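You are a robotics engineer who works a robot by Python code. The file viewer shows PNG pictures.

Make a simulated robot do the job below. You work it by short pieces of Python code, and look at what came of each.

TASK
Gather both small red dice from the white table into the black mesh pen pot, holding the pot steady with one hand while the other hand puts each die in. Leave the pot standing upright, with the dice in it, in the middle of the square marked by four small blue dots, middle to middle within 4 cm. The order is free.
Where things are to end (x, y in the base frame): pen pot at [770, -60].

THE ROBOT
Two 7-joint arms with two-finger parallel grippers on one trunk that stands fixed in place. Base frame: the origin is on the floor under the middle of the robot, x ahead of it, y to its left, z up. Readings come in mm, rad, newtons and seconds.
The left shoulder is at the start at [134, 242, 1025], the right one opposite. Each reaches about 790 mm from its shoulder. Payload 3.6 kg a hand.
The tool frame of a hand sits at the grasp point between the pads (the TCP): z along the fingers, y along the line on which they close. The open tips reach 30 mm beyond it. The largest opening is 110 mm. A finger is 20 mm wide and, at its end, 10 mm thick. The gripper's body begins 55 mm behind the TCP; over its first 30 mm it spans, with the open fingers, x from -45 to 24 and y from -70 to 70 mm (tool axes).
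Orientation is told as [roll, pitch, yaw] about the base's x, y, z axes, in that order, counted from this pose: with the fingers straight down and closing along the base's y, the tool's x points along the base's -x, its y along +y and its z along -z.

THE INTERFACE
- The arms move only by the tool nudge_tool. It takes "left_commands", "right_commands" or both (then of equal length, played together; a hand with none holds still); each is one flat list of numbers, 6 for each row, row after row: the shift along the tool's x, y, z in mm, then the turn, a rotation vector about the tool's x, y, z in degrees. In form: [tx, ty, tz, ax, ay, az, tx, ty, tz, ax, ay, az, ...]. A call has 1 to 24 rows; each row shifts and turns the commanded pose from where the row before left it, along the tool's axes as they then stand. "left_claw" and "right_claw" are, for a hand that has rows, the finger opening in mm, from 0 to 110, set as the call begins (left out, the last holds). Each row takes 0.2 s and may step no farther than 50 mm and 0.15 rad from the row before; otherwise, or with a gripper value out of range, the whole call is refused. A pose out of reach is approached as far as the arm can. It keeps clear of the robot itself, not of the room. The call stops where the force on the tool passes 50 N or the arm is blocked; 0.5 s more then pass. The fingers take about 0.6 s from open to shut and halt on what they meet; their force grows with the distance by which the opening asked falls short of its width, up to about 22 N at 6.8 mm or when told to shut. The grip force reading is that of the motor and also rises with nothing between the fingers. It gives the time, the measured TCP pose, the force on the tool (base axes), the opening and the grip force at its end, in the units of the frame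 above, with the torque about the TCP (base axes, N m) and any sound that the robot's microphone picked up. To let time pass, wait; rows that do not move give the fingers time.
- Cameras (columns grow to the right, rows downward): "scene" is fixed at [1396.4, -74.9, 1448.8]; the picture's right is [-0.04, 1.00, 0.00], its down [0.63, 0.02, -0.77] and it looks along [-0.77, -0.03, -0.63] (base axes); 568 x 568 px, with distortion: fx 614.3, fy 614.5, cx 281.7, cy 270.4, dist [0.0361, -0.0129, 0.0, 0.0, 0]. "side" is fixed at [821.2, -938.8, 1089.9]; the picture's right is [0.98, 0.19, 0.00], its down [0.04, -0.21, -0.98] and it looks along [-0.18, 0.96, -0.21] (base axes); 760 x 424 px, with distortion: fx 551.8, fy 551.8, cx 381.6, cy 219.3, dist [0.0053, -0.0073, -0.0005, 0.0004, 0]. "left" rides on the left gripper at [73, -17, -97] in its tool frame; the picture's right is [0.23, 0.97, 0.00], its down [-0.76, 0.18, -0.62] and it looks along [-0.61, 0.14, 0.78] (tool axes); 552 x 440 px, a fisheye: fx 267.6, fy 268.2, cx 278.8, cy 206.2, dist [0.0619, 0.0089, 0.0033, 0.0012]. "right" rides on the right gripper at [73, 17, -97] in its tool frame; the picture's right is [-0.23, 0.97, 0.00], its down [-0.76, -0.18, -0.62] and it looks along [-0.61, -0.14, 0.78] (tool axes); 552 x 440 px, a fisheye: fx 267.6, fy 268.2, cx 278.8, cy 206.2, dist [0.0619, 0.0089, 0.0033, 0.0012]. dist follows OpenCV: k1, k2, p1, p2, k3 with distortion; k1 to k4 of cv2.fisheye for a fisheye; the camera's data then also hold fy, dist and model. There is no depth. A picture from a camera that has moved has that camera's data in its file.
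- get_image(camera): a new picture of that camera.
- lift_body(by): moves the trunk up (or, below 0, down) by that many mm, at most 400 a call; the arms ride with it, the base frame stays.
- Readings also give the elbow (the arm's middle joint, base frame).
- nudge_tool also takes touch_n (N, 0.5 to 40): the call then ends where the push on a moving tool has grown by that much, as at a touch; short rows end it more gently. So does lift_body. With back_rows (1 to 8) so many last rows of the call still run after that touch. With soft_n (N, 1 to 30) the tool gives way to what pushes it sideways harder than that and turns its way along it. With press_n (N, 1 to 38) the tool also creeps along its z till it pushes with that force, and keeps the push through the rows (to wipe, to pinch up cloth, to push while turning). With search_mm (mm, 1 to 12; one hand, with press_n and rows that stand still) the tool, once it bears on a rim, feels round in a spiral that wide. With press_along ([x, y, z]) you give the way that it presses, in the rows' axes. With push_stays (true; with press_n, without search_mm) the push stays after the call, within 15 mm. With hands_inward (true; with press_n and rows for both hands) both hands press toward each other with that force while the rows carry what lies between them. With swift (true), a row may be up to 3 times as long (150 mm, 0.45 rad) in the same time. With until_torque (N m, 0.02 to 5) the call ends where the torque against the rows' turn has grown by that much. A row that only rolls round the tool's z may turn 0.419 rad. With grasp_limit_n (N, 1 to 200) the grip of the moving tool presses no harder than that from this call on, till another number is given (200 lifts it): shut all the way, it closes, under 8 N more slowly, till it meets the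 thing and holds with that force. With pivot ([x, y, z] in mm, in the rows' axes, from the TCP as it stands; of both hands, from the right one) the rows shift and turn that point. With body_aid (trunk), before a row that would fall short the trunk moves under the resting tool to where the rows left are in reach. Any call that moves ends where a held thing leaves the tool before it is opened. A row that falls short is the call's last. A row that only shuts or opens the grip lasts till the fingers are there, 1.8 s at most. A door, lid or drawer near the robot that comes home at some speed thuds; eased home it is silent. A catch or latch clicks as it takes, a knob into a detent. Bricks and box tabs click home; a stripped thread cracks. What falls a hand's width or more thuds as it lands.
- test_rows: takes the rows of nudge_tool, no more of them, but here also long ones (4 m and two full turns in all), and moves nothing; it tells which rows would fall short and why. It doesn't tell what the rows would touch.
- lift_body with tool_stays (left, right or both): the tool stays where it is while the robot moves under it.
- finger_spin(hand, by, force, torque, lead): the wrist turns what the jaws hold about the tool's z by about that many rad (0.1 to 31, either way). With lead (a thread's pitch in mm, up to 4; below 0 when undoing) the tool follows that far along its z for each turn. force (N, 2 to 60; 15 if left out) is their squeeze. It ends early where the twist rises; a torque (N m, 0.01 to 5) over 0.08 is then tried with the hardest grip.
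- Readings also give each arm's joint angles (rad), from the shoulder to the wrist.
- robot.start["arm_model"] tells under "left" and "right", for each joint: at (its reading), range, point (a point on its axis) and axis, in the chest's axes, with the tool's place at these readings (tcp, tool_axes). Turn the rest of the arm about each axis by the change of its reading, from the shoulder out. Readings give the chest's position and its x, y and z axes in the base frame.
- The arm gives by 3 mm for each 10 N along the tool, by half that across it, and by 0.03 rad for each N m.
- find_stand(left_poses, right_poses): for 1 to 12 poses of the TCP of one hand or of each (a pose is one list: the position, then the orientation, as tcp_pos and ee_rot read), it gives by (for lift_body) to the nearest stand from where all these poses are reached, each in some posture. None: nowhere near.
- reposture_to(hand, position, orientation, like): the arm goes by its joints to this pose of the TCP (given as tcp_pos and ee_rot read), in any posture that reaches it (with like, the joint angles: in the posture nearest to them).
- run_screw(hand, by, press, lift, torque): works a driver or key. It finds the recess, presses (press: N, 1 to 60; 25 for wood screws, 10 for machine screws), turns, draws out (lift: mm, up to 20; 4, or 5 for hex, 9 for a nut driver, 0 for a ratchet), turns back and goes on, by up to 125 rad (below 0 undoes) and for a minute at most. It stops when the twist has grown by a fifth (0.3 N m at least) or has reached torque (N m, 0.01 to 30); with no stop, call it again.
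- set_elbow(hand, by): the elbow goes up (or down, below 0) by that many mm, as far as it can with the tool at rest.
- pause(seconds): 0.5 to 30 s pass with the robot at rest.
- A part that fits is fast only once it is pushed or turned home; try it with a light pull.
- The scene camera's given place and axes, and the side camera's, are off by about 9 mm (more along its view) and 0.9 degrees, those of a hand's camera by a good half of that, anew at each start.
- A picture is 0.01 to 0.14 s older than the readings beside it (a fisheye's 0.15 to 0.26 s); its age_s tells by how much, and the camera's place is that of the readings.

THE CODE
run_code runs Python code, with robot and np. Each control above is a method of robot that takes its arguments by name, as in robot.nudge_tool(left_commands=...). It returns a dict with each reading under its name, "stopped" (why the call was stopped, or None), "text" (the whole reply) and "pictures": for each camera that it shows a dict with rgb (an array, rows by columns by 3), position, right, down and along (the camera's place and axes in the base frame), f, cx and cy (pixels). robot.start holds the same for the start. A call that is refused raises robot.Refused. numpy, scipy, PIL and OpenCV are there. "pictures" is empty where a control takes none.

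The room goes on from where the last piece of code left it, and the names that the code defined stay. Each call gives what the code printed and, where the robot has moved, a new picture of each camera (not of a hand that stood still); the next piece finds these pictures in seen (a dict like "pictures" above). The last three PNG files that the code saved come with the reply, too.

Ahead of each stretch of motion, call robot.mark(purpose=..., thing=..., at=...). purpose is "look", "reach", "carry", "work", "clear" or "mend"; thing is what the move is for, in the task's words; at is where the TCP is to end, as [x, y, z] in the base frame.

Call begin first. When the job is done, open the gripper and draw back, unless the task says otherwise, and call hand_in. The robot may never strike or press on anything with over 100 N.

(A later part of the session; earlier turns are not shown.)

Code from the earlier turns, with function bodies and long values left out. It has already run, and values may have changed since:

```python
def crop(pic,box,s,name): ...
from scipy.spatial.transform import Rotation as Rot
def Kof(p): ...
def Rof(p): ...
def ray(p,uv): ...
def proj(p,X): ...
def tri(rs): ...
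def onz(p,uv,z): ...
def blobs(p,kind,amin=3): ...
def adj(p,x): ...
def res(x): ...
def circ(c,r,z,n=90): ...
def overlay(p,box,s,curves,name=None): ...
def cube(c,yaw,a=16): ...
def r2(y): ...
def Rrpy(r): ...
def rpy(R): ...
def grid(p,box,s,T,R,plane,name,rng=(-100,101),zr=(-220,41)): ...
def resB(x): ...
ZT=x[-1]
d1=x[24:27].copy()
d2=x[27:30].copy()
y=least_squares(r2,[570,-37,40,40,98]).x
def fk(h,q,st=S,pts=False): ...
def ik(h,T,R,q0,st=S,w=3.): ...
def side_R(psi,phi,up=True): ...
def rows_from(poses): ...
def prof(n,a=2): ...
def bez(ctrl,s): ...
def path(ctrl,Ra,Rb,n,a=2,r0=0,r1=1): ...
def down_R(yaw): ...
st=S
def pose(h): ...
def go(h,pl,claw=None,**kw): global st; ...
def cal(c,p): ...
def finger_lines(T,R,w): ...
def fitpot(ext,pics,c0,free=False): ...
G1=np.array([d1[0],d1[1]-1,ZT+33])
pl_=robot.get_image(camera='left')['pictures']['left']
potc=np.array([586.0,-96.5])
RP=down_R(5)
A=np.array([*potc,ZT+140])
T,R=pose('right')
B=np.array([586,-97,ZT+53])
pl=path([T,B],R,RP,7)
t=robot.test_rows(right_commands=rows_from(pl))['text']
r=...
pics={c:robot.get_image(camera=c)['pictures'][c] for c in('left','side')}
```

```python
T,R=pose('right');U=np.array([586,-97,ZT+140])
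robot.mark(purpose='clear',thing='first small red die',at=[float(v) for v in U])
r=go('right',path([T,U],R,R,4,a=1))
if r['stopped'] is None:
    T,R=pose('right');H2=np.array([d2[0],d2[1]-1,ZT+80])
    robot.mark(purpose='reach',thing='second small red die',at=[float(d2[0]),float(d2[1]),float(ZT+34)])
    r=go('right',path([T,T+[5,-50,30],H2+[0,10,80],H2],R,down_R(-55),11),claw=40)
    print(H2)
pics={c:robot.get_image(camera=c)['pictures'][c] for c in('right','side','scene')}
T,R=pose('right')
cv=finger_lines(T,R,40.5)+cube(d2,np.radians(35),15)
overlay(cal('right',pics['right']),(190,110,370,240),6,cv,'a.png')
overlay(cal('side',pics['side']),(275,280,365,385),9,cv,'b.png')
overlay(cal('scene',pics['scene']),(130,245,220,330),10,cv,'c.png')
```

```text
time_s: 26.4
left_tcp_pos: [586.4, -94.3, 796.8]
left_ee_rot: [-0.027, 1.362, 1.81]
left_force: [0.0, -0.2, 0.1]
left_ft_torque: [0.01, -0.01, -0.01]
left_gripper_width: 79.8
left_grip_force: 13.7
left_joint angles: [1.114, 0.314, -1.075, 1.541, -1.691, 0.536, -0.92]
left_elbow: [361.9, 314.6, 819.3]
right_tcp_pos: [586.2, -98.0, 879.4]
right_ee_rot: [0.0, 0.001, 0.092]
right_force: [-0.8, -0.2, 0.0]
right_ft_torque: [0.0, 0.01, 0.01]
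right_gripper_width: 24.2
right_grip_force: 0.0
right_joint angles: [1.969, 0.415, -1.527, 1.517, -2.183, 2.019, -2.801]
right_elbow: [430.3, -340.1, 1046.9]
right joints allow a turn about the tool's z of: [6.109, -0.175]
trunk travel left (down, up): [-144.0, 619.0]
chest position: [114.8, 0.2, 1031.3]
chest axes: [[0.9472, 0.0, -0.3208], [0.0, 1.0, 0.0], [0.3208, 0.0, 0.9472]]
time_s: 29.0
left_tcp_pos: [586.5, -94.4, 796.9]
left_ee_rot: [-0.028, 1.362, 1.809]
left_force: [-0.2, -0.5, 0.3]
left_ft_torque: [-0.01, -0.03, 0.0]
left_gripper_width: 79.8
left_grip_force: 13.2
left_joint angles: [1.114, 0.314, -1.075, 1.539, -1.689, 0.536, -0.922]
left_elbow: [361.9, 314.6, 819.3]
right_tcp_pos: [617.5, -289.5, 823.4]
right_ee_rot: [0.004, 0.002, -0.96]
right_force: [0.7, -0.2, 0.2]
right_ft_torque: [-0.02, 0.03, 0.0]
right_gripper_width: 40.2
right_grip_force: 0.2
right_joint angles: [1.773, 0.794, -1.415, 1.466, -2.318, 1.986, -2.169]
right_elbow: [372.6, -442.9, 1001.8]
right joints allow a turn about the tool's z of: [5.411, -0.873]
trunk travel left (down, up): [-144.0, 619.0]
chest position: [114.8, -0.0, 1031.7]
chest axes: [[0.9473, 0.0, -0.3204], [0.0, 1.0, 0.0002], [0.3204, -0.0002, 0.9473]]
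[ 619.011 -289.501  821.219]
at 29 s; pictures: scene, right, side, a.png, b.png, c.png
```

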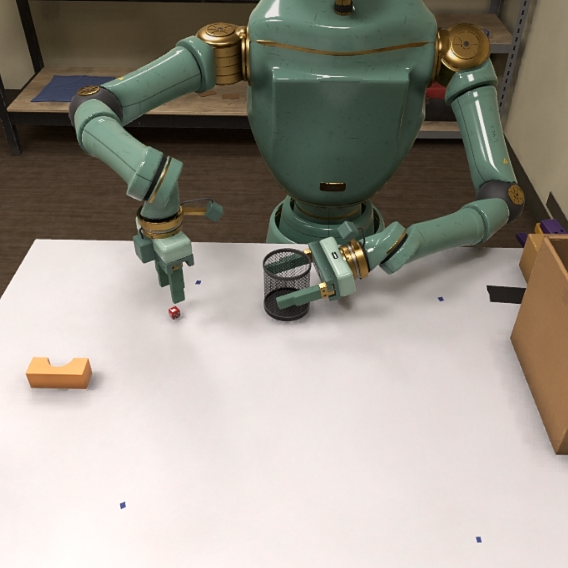

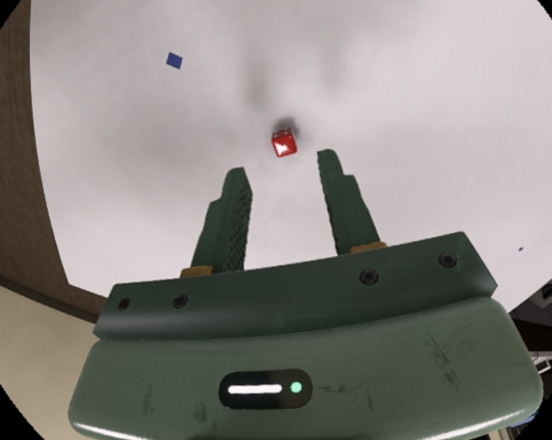

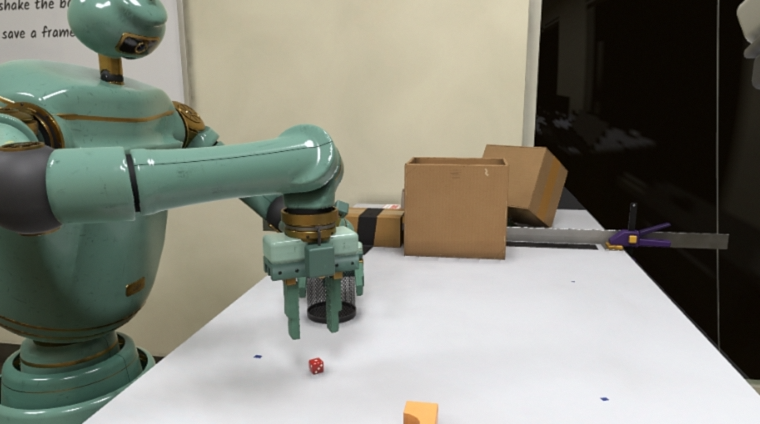

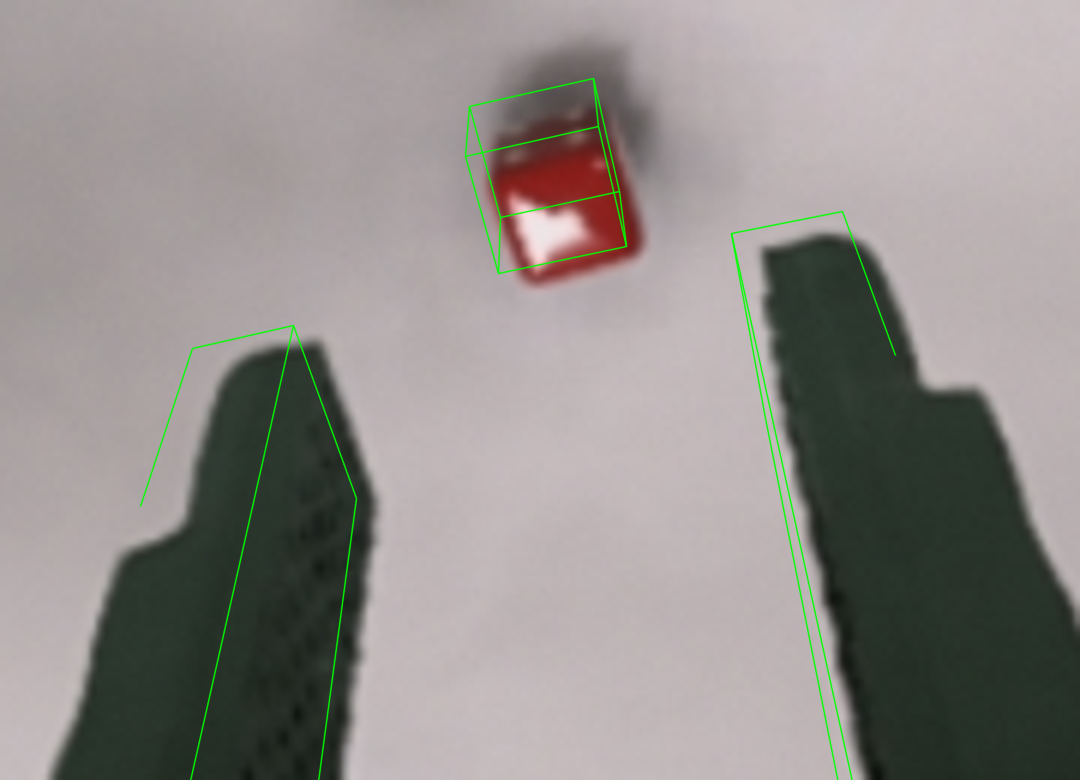

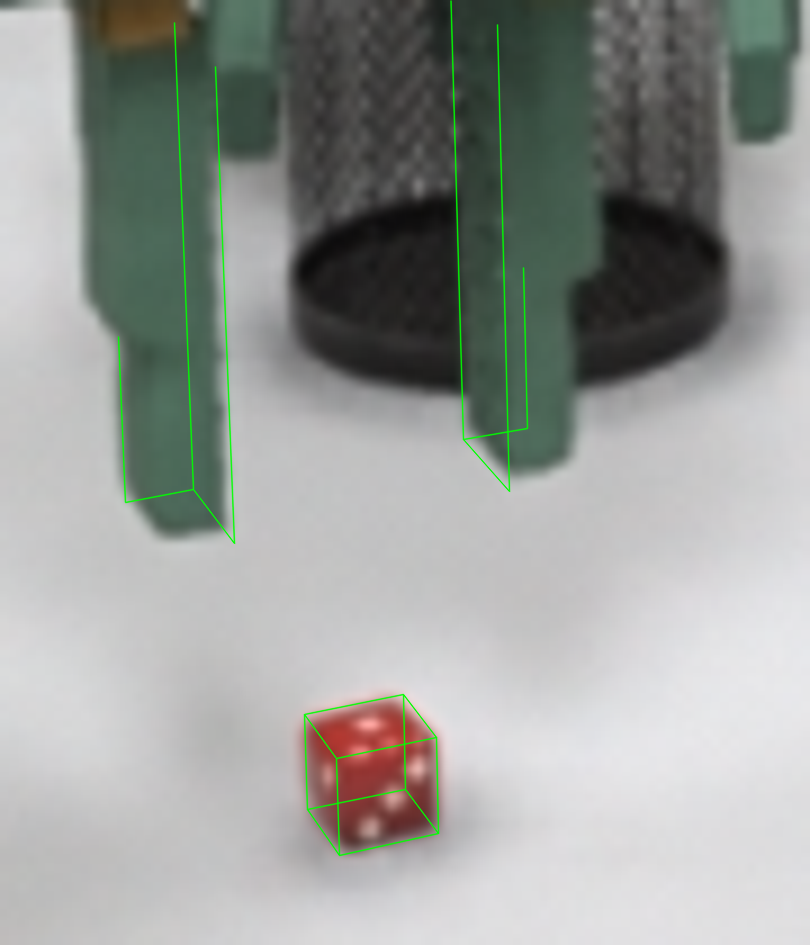

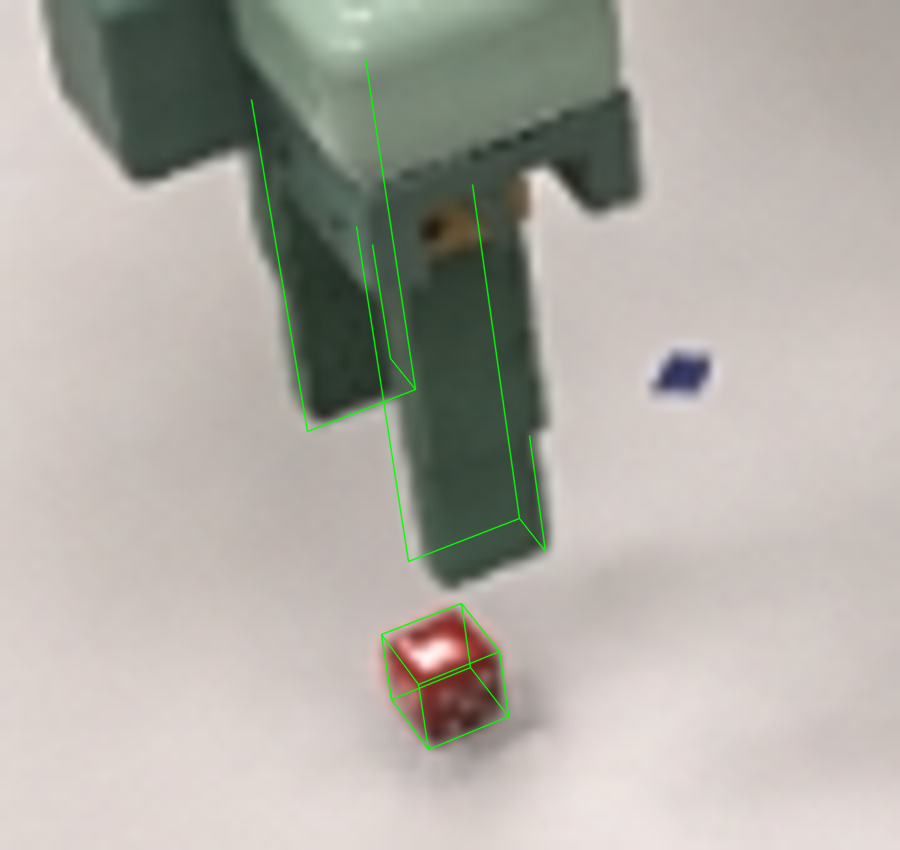

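```python
T,R=pose('right');G2=np.array([d2[0]-.5,d2[1]-1.3,ZT+34.5])
r=go('right',path([T,G2],R,down_R(-53),5));print(G2)
if r['stopped'] is None and np.linalg.norm(pose('right')[0]-G2)<3.5 and np.linalg.norm(st['right_force'])<4:
    p=pose('right');r=go('right',[p,p],claw=8)
    if 13<st['right_gripper_width']<17.5:
        robot.mark(purpose='carry',thing='second small red die',at=[586.0,-96.5,float(ZT+58)])
        T,R=pose('right');A=np.array([*potc,ZT+140])
        r=go('right',path([T,T+[0,0,140],A+[0,-20,55],A],R,RP,14,r0=.05,r1=.88))
pics={c:robot.get_image(camera=c)['pictures'][c] for c in('left','side','right')}
crop(pics['side'],(260,180,400,335),6,'a.png');crop(pics['left'],(170,60,430,300),4,'b.png')
T,R=pose('right')
overlay(cal('right',pics['right']),(180,70,390,270),5,[circ(T[:2],y[2],ZT+y[4]-1),circ(T[:2],y[3],ZT)]+finger_lines(T,R,15.6),'c.png')
```

```text
time_s: 30.3
left_tcp_pos: [586.5, -94.4, 796.8]
left_ee_rot: [-0.028, 1.362, 1.809]
left_force: [0.4, -0.4, -1.0]
left_ft_torque: [0.03, 0.01, 0.02]
left_gripper_width: 79.8
left_grip_force: 13.3
left_joint angles: [1.114, 0.314, -1.075, 1.539, -1.689, 0.536, -0.922]
left_elbow: [361.9, 314.6, 819.3]
right_tcp_pos: [618.6, -290.5, 774.2]
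right_ee_rot: [-0.004, 0.002, -0.929]
right_force: [0.2, -0.1, 0.5]
right_ft_torque: [0.0, -0.01, 0.01]
right_gripper_width: 40.2
right_grip_force: 0.1
right_joint angles: [1.681, 0.778, -1.422, 1.433, -2.321, 1.878, -2.166]
right_elbow: [370.8, -441.2, 979.0]
right joints allow a turn about the tool's z of: [5.411, -0.873]
trunk travel left (down, up): [-144.0, 619.0]
chest position: [114.7, -0.1, 1031.7]
chest axes: [[0.9473, 0.0001, -0.3204], [0.0, 1.0, 0.0003], [0.3204, -0.0003, 0.9473]]
[ 618.511 -289.801  775.719]
time_s: 30.9
left_tcp_pos: [586.5, -94.3, 796.8]
left_ee_rot: [-0.026, 1.363, 1.81]
left_force: [0.0, -0.1, 0.7]
left_mean force: [-0.15, 0.06, 0.07]
left_ft_torque: [0.04, -0.02, 0.02]
left_gripper_width: 79.8
left_grip_force: 13.2
left_joint angles: [1.114, 0.314, -1.075, 1.539, -1.689, 0.536, -0.922]
left_elbow: [361.9, 314.6, 819.3]
right_tcp_pos: [619.8, -290.7, 774.5]
right_ee_rot: [-0.004, 0.002, -0.929]
right_force: [0.0, 0.5, 0.1]
right_mean force: [-0.12, 0.25, 0.28]
right_ft_torque: [0.01, 0.0, 0.0]
right_gripper_width: 15.2
right_grip_force: 15.5
right_joint angles: [1.681, 0.775, -1.424, 1.428, -2.32, 1.878, -2.169]
right_elbow: [370.8, -441.2, 979.0]
right joints allow a turn about the tool's z of: [5.411, -0.873]
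trunk travel left (down, up): [-144.0, 619.0]
chest position: [114.7, 0.1, 1031.7]
chest axes: [[0.9473, 0.0, -0.3203], [0.0, 1.0, 0.0001], [0.3203, -0.0001, 0.9473]]
time_s: 34.2
left_tcp_pos: [586.5, -94.3, 796.9]
left_ee_rot: [-0.027, 1.361, 1.808]
left_force: [0.3, -0.7, -0.2]
left_ft_torque: [0.03, -0.01, 0.02]
left_gripper_width: 79.8
left_grip_force: 13.7
left_joint angles: [1.115, 0.316, -1.075, 1.543, -1.695, 0.534, -0.915]
left_elbow: [360.6, 312.9, 820.0]
right_tcp_pos: [584.4, -97.4, 882.3]
right_ee_rot: [0.0, -0.007, 0.085]
right_force: [-0.4, -0.3, 0.7]
right_ft_torque: [0.0, 0.03, 0.0]
right_gripper_width: 15.2
right_grip_force: 14.9
right_joint angles: [1.957, 0.415, -1.504, 1.529, -2.21, 2.04, -2.794]
right_elbow: [430.8, -341.7, 1043.0]
right joints allow a turn about the tool's z of: [6.109, -0.175]
trunk travel left (down, up): [-144.0, 619.0]
chest position: [115.4, -0.2, 1030.3]
chest axes: [[0.9469, 0.0, -0.3216], [0.0, 1.0, 0.0002], [0.3216, -0.0002, 0.9469]]
at 34 s; pictures: scene, right, side, a.png, b.png, c.png
```

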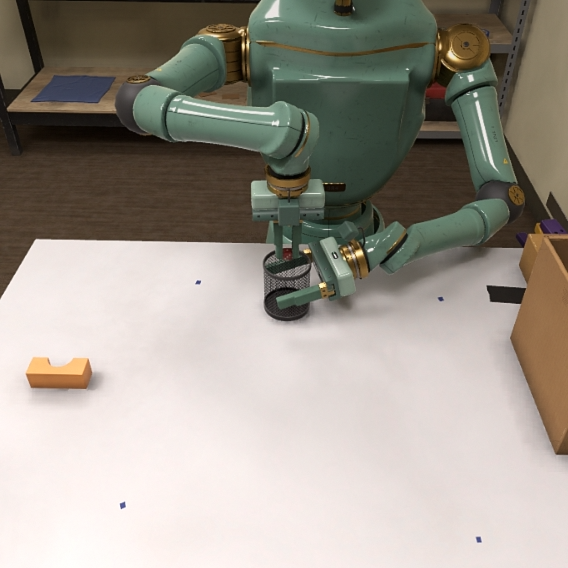

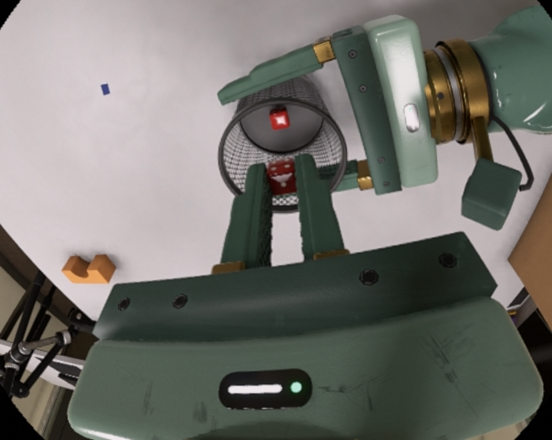

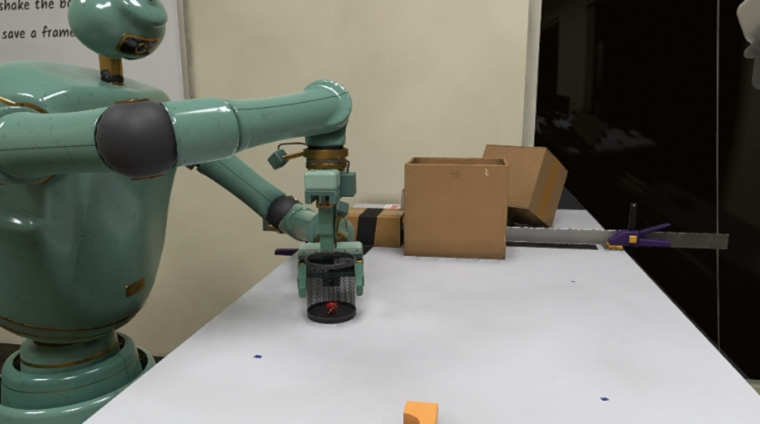

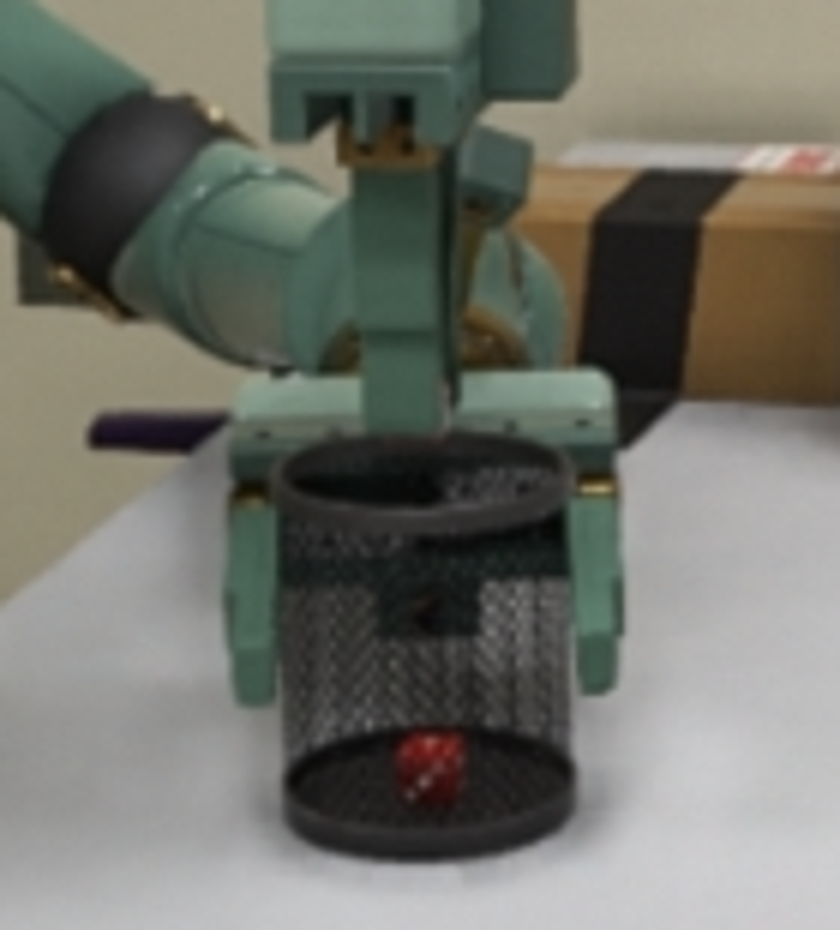

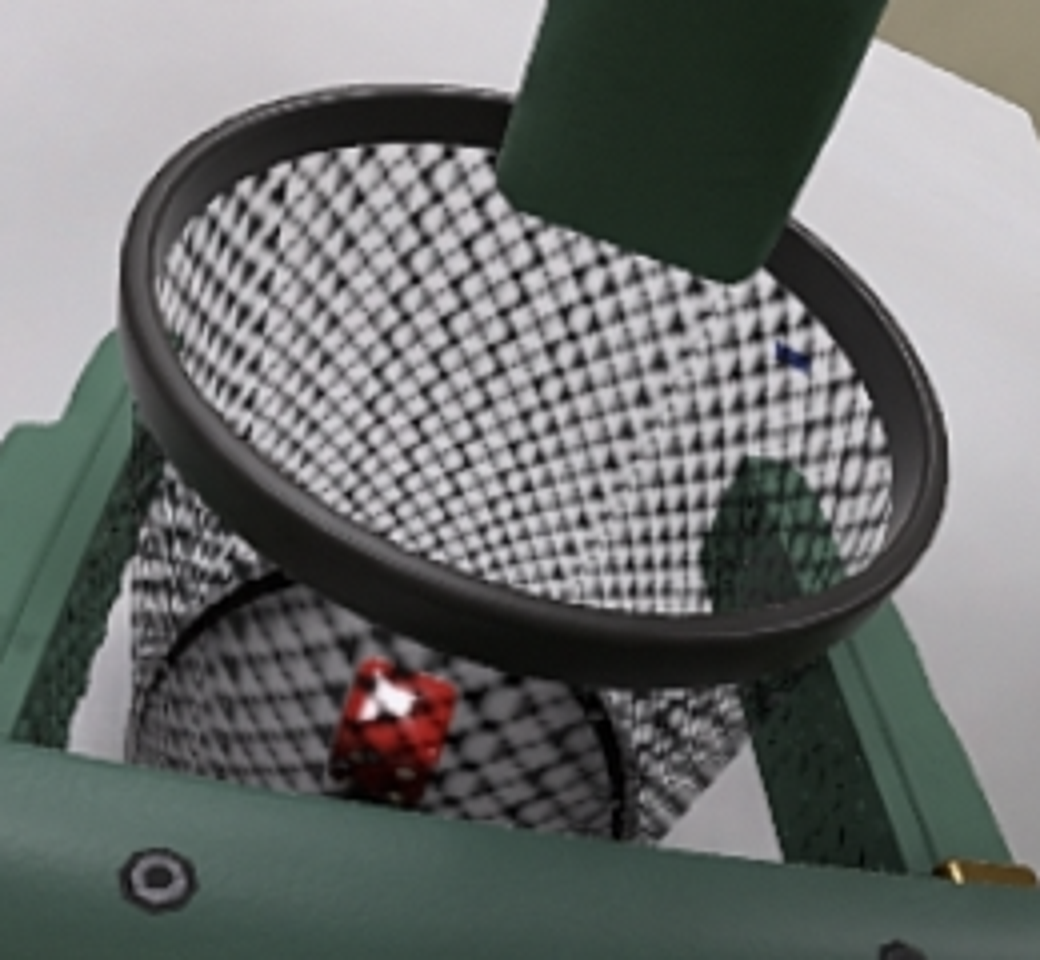

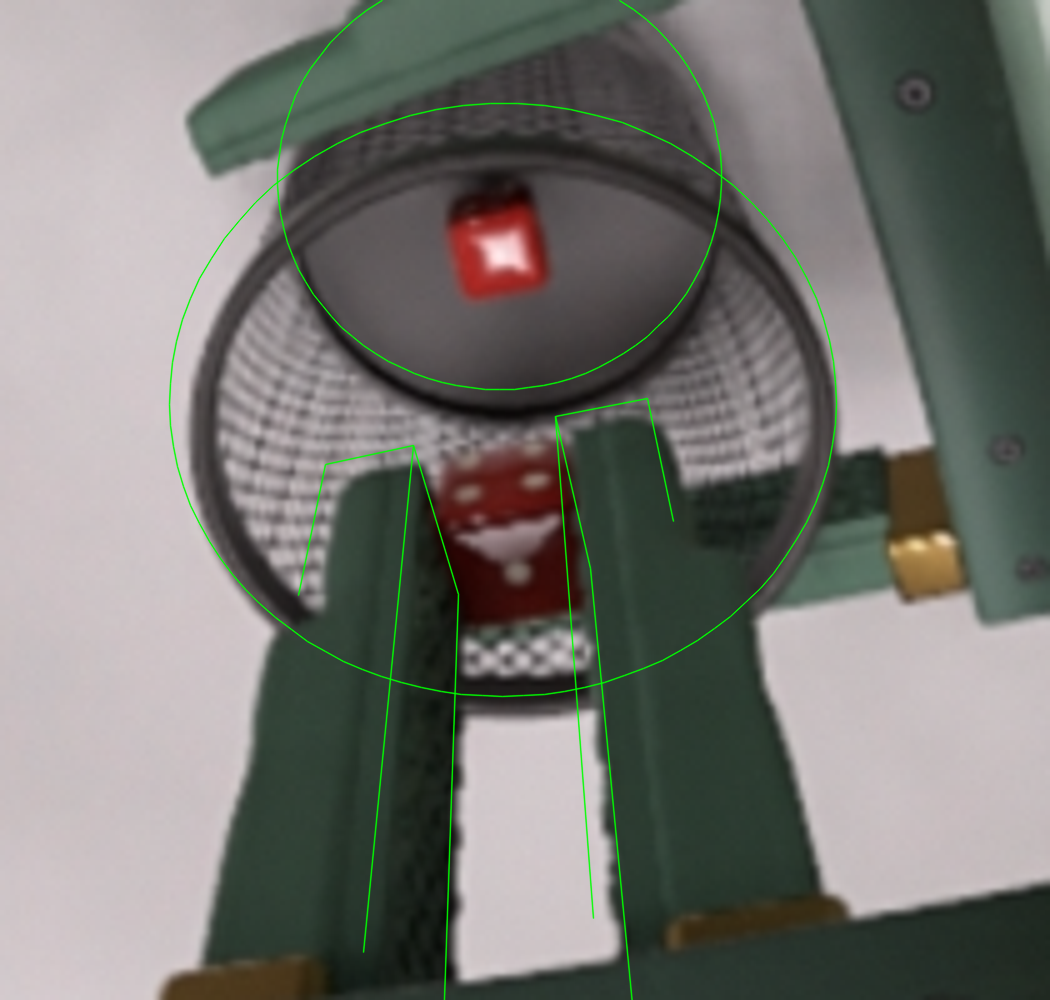

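```python
T,R=pose('right');B2=np.array([594.5,-96.3,ZT+57]);RB=Rrpy(np.radians([0,-12,5]))
pl=path([T,np.array([586,-97,835.]),B2],R,RB,7)
t=robot.test_rows(right_commands=rows_from(pl))['text'];print(t)
if 'every row' in t:
    r=go('right',pl)
    if r['stopped'] is None and np.linalg.norm(pose('right')[0]-B2)<3.5 and np.linalg.norm(st['right_force'])<3:
        p=pose('right');r=go('right',[p,p],claw=21)
pics={c:robot.get_image(camera=c)['pictures'][c] for c in('right','side')}
crop(pics['side'],(260,180,400,335),6,'a.png');crop(pics['right'],(160,80,420,290),4,'b.png')
```

```text
every row is in reach
time_s: 36.0
left_tcp_pos: [586.5, -94.3, 796.9]
left_ee_rot: [-0.026, 1.362, 1.811]
left_force: [-0.9, -0.2, 0.8]
left_ft_torque: [-0.03, -0.01, -0.01]
left_gripper_width: 79.8
left_grip_force: 13.1
left_joint angles: [1.112, 0.314, -1.075, 1.538, -1.686, 0.536, -0.927]
left_elbow: [356.1, 315.3, 821.3]
right_tcp_pos: [593.9, -92.9, 797.1]
right_ee_rot: [0.0, -0.205, 0.088]
right_force: [-0.5, -0.8, 0.2]
right_ft_torque: [0.0, -0.01, 0.0]
right_gripper_width: 15.2
right_grip_force: 14.5
right_joint angles: [1.751, 0.464, -1.511, 1.669, -2.445, 1.792, -2.583]
right_elbow: [422.6, -355.1, 986.9]
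right joints allow a turn about the tool's z of: [5.76, -0.524]
trunk travel left (down, up): [-144.0, 619.0]
chest position: [115.2, -0.7, 1030.7]
chest axes: [[0.9476, 0.0, -0.3196], [0.0, 1.0, 0.0], [0.3196, 0.0, 0.9476]]
at 36 s; pictures: scene, right, side, a.png, b.png
```

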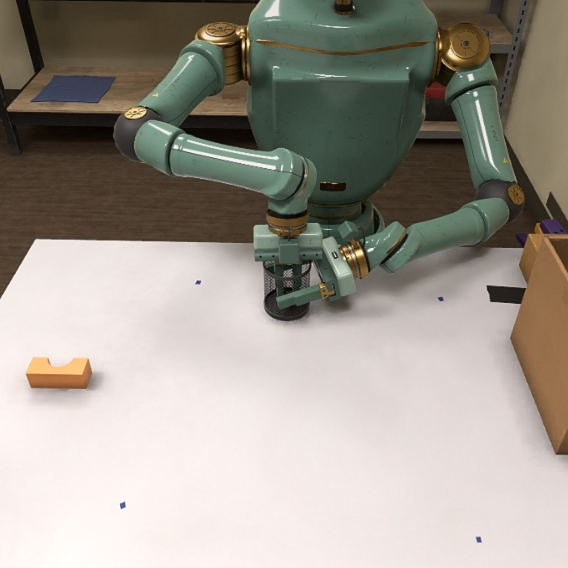

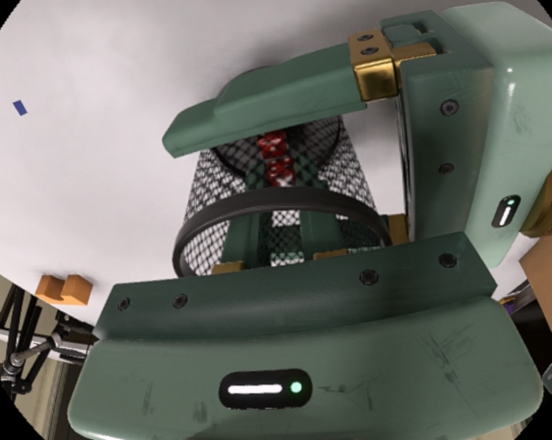

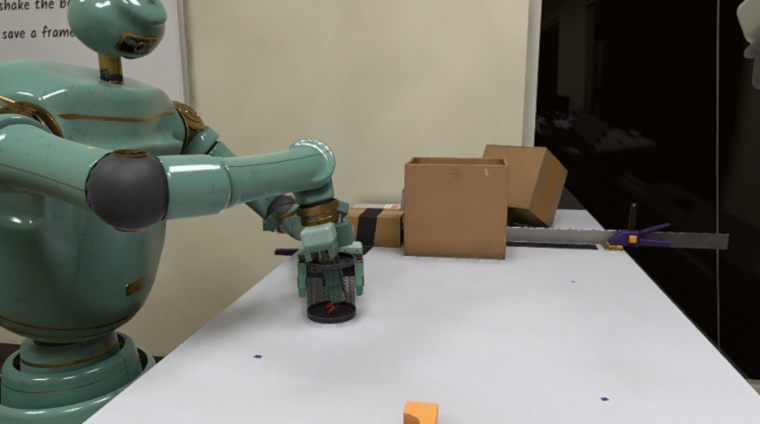

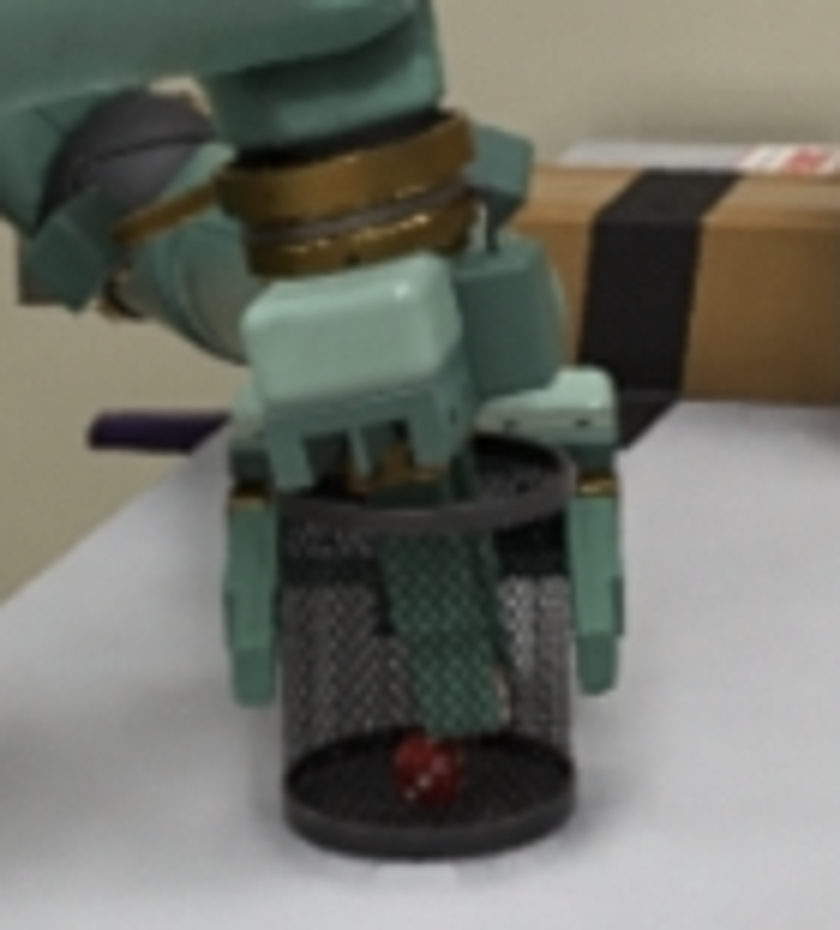

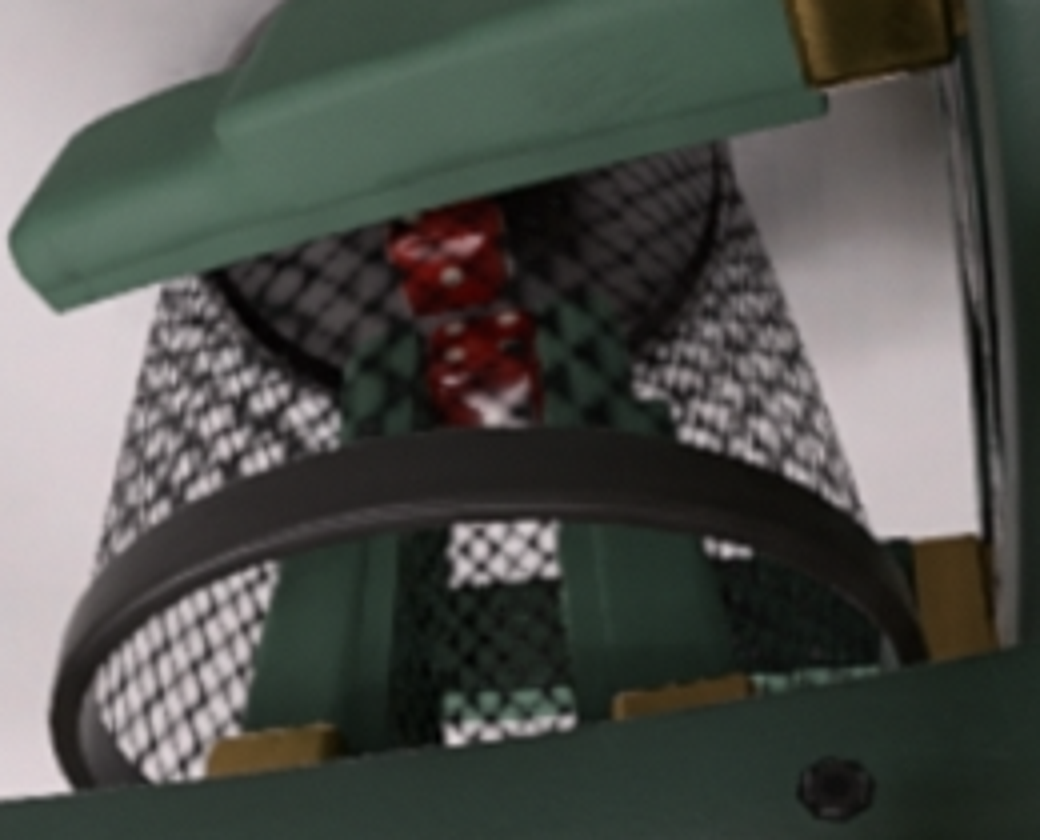

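```python
T,R=pose('right')
robot.mark(purpose='clear',thing='second small red die',at=[500.,-290.,960.])
r=go('right',[(T,R),(T+[0,-2,0],R),(T+[0,-2,0],R),(T+[0,-2,0],R)],claw=21)
pics={c:robot.get_image(camera=c)['pictures'][c] for c in('right','side')}
crop(pics['side'],(260,180,400,335),6,'a.png');crop(pics['right'],(160,80,420,290),4,'b.png')
```

```text
time_s: 36.6
left_tcp_pos: [586.5, -94.2, 796.8]
left_ee_rot: [-0.026, 1.362, 1.81]
left_force: [-0.8, 0.7, -0.4]
left_mean force: [0.1, -0.1, 0.24]
left_ft_torque: [0.01, 0.02, 0.04]
left_gripper_width: 79.8
left_grip_force: 13.0
left_joint angles: [1.112, 0.314, -1.075, 1.538, -1.686, 0.536, -0.927]
left_elbow: [358.0, 314.7, 820.9]
right_tcp_pos: [593.5, -96.5, 797.0]
right_ee_rot: [0.002, -0.204, 0.088]
right_force: [0.4, 0.4, -0.5]
right_mean force: [0.21, -0.08, -0.26]
right_ft_torque: [0.02, 0.0, 0.01]
right_gripper_width: 21.2
right_grip_force: 0.0
right_joint angles: [1.751, 0.471, -1.511, 1.672, -2.443, 1.791, -2.585]
right_elbow: [421.7, -356.9, 983.9]
right joints allow a turn about the tool's z of: [5.76, -0.524]
trunk travel left (down, up): [-144.0, 619.0]
chest position: [115.3, -0.7, 1030.7]
chest axes: [[0.9475, 0.0, -0.3196], [0.0, 1.0, 0.0], [0.3196, 0.0, 0.9475]]
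at 37 s; pictures: scene, right, side, a.png, b.png
```

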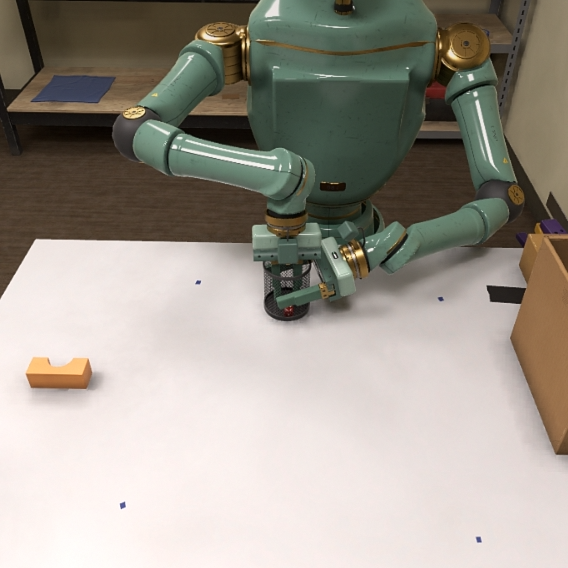

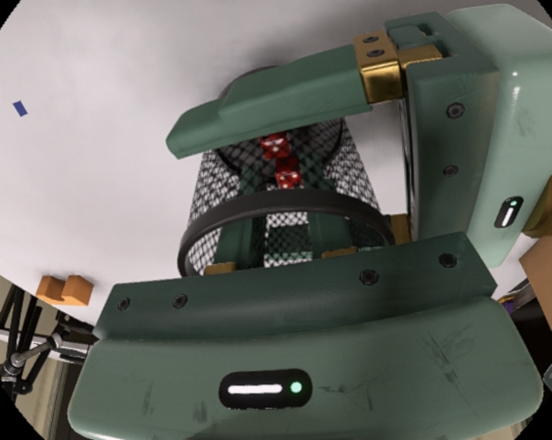

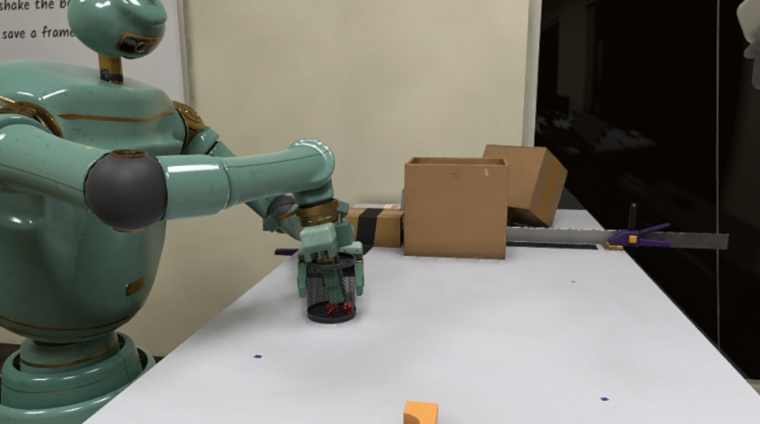

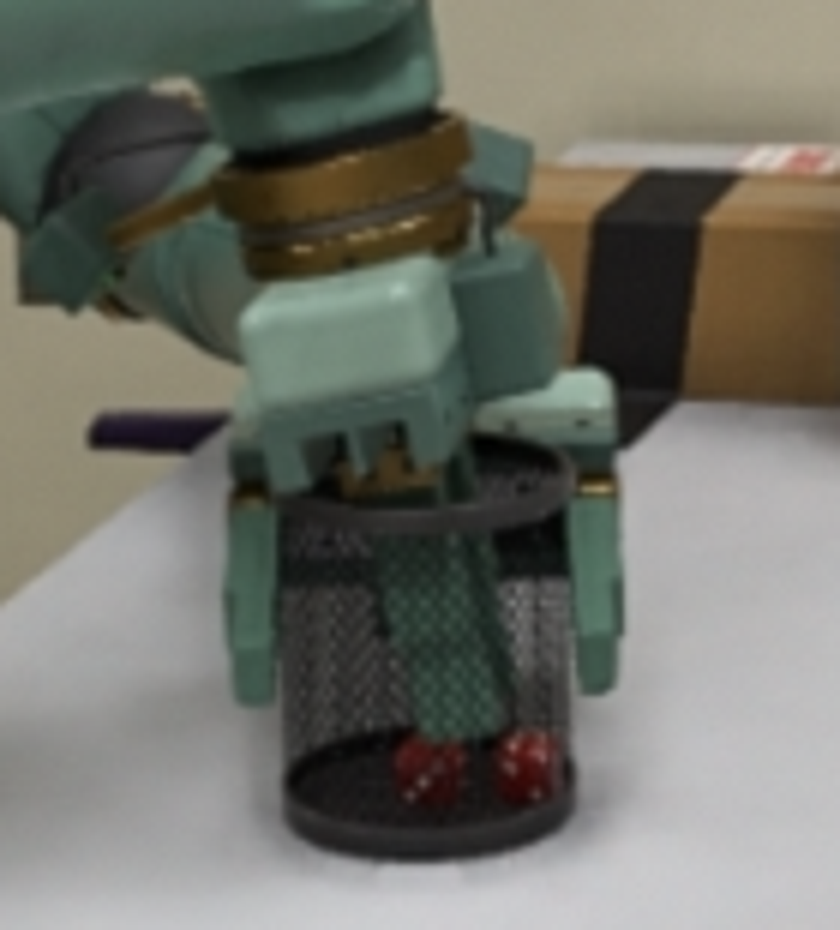

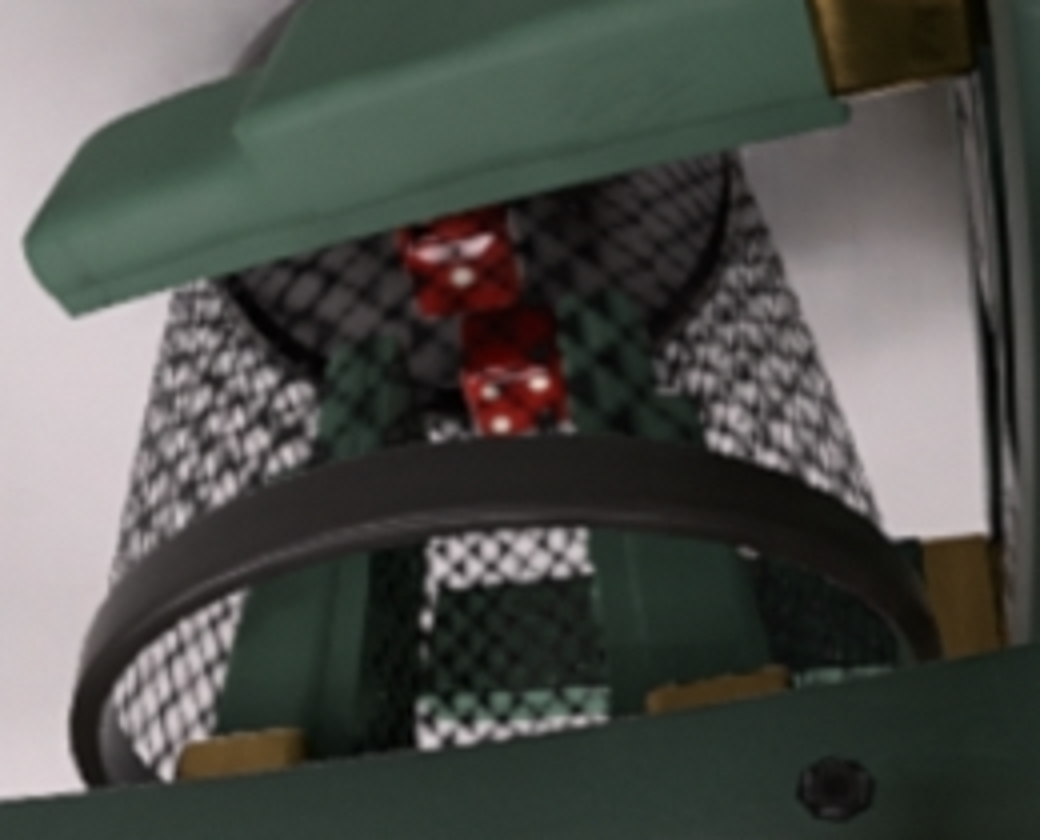

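```python
T,R=pose('right');z=R[:,2];E=np.array([500.,-290.,960.])
pl=[(T-z*d,R) for d in(0,12,34,62,92)]
U=pl[-1][0];s=np.cumsum([1,1.1,1.1,1.1,1.1,1,.7,.35]);s/=s[-1]
pl+=[(p_,R) for p_ in bez([U,U-z*55,E],s)]
r=go('right',pl)
T,R=pose('left')
Re=Rot.from_euler('z',np.radians(20)).as_matrix()@R
off=R.T@(np.array([586,-96.5,T[2]])-T)
Te=np.array([769.,-59.,T[2]])-Re@off
plc=path([T,T+[0,0,45],Te+[0,0,45],Te+[0,0,8]],R,Re,14,r0=.1,r1=.9)
print(Te,robot.test_rows(left_commands=rows_from(plc+[(Te-[0,0,4],Re)]))['text'])
q=np.array(st['left_joint angles'])
for T_,R_ in plc+[(Te,Re)]:
    q,e=ik('left',T_,R_,q,st);J=fk('left',q,st,pts=True)[2];print(T_.round(),q,round(e,1),J[3].round(),J[5].round())
```

```text
time_s: 39.4
left_tcp_pos: [586.4, -94.4, 796.8]
left_ee_rot: [-0.026, 1.362, 1.81]
left_force: [-0.6, 0.0, -0.1]
left_ft_torque: [-0.01, 0.01, -0.01]
left_gripper_width: 79.8
left_grip_force: 13.2
left_joint angles: [1.115, 0.316, -1.075, 1.543, -1.695, 0.534, -0.915]
left_elbow: [361.0, 314.2, 816.9]
right_tcp_pos: [501.3, -289.9, 959.6]
right_ee_rot: [0.003, -0.208, 0.09]
right_force: [-0.8, -0.4, -0.1]
right_ft_torque: [0.03, 0.02, 0.0]
right_gripper_width: 21.2
right_grip_force: 0.0
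right_joint angles: [2.149, 1.129, -1.443, 2.086, -2.168, 2.084, -2.971]
right_elbow: [286.0, -511.4, 1066.6]
right joints allow a turn about the tool's z of: [6.283, 0.0]
trunk travel left (down, up): [-144.0, 619.0]
chest position: [117.8, -1.0, 1030.0]
chest axes: [[0.9469, 0.0001, -0.3214], [0.0, 1.0, 0.0002], [0.3214, -0.0002, 0.9469]]
[768.658 -56.89  796.8  ] every row is in reach
[586. -94. 797.] [ 1.114  0.318 -1.076  1.55  -1.7    0.533 -0.906] 0.0 [362. 314. 819.] [538.  85. 836.]
[587. -94. 802.] [ 1.125  0.321 -1.077  1.557 -1.711  0.537 -0.884] 0.0 [364. 315. 822.] [539.  85. 842.]
[594. -93. 812.] [ 1.148  0.319 -1.069  1.547 -1.702  0.554 -0.885] 0.0 [368. 314. 827.] [545.  87. 851.]
[609. -90. 820.] [ 1.173  0.312 -1.06   1.521 -1.715  0.553 -0.855] 0.0 [374. 312. 833.] [555.  88. 859.]
[625. -86. 825.] [ 1.194  0.301 -1.051  1.485 -1.729  0.545 -0.829] 0.0 [378. 309. 837.] [565.  89. 865.]
[642. -83. 829.] [ 1.212  0.287 -1.041  1.442 -1.736  0.536 -0.816] 0.0 [383. 305. 841.] [575.  91. 868.]
[659. -79. 831.] [ 1.228  0.27  -1.03   1.391 -1.738  0.528 -0.813] 0.0 [386. 300. 845.] [586.  91. 870.]
[676. -76. 832.] [ 1.244  0.25  -1.019  1.336 -1.735  0.519 -0.818] 0.0 [390. 294. 848.] [597.  92. 871.]
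[693. -73. 832.] [ 1.258  0.227 -1.006  1.274 -1.726  0.509 -0.832] 0.0 [394. 287. 852.] [607.  93. 871.]
[710. -69. 831.] [ 1.272  0.201 -0.992  1.205 -1.712  0.499 -0.857] 0.0 [397. 279. 855.] [618.  93. 870.]
[727. -66. 828.] [ 1.285  0.17  -0.973  1.129 -1.692  0.49  -0.895] 0.0 [400. 270. 858.] [630.  93. 868.]
[743. -62. 825.] [ 1.296  0.133 -0.949  1.043 -1.663  0.482 -0.95 ] 0.0 [403. 259. 861.] [640.  93. 864.]
[759. -59. 818.] [ 1.304  0.087 -0.908  0.939 -1.613  0.488 -1.055] 0.0 [405. 245. 864.] [652.  93. 857.]
[767. -57. 810.] [ 1.306  0.046 -0.858  0.847 -1.552  0.523 -1.197] 0.1 [406. 233. 865.] [660.  95. 850.]
[769. -57. 805.] [ 1.301  0.032 -0.84   0.815 -1.53   0.533 -1.251] 0.0 [406. 229. 865.] [661.  95. 844.]
[769. -57. 797.] [ 1.291  0.018 -0.82   0.787 -1.51   0.541 -1.307] 0.0 [404. 225. 862.] [661.  95. 836.]
at 39 s; pictures: scene, right, side
```

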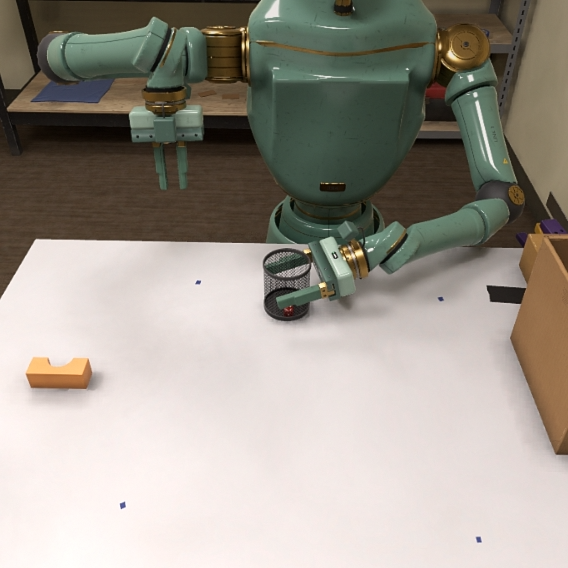

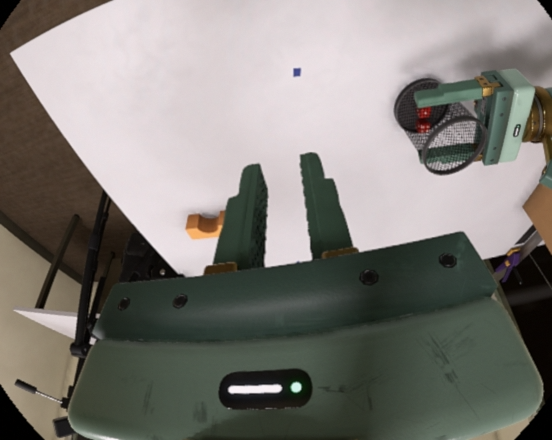

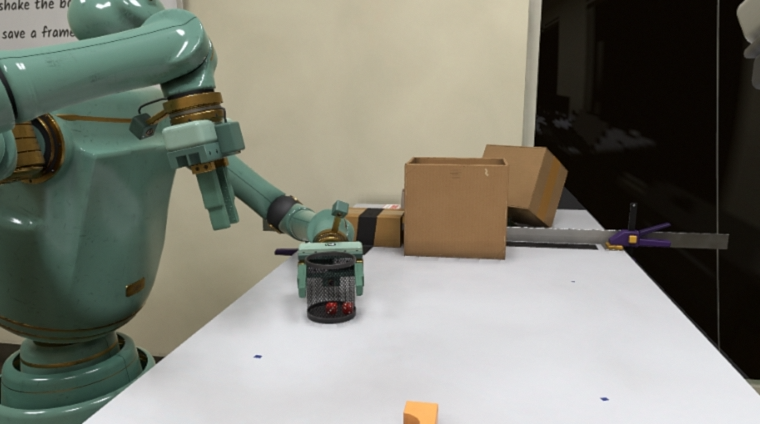

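```python
T,R=pose('left')
robot.mark(purpose='carry',thing='black mesh pen pot',at=[float(v) for v in Te])
r=go('left',path([T,T+[0,0,30],Te+[0,0,28],Te+[0,0,8]],R,Re,14,r0=.1,r1=.9))
pics={c:robot.get_image(camera=c)['pictures'][c] for c in('left','side')}
overlay(cal('side',pics['side']),(380,180,520,335),6,[circ([769,-59],y[2],ZT+y[4]-1),circ([769,-59],y[3],ZT)],'a.png');crop(pics['left'],(100,0,480,300),2,'b.png')
```

```text
time_s: 42.7
left_tcp_pos: [770.1, -56.5, 801.8]
left_ee_rot: [-0.013, 1.367, 2.167]
left_force: [0.2, 0.0, -0.9]
left_ft_torque: [0.04, 0.02, 0.03]
left_gripper_width: 79.8
left_grip_force: 13.4
left_joint angles: [1.307, 0.021, -0.836, 0.784, -1.484, 0.541, -1.309]
left_elbow: [404.2, 225.9, 865.2]
right_tcp_pos: [501.3, -289.6, 959.9]
right_ee_rot: [0.001, -0.206, 0.09]
right_force: [0.9, -0.7, -0.3]
right_ft_torque: [0.03, -0.02, -0.01]
right_gripper_width: 21.2
right_grip_force: 0.1
right_joint angles: [2.15, 1.127, -1.445, 2.086, -2.168, 2.087, -2.971]
right_elbow: [288.7, -511.8, 1069.5]
left joints allow a turn about the tool's z of: [1.571, -5.585]
trunk travel left (down, up): [-144.0, 619.0]
chest position: [118.0, -1.0, 1030.0]
chest axes: [[0.9469, 0.0, -0.3216], [0.0, 1.0, 0.0002], [0.3216, -0.0002, 0.9469]]
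at 43 s; pictures: scene, left, side, a.png, b.png
```

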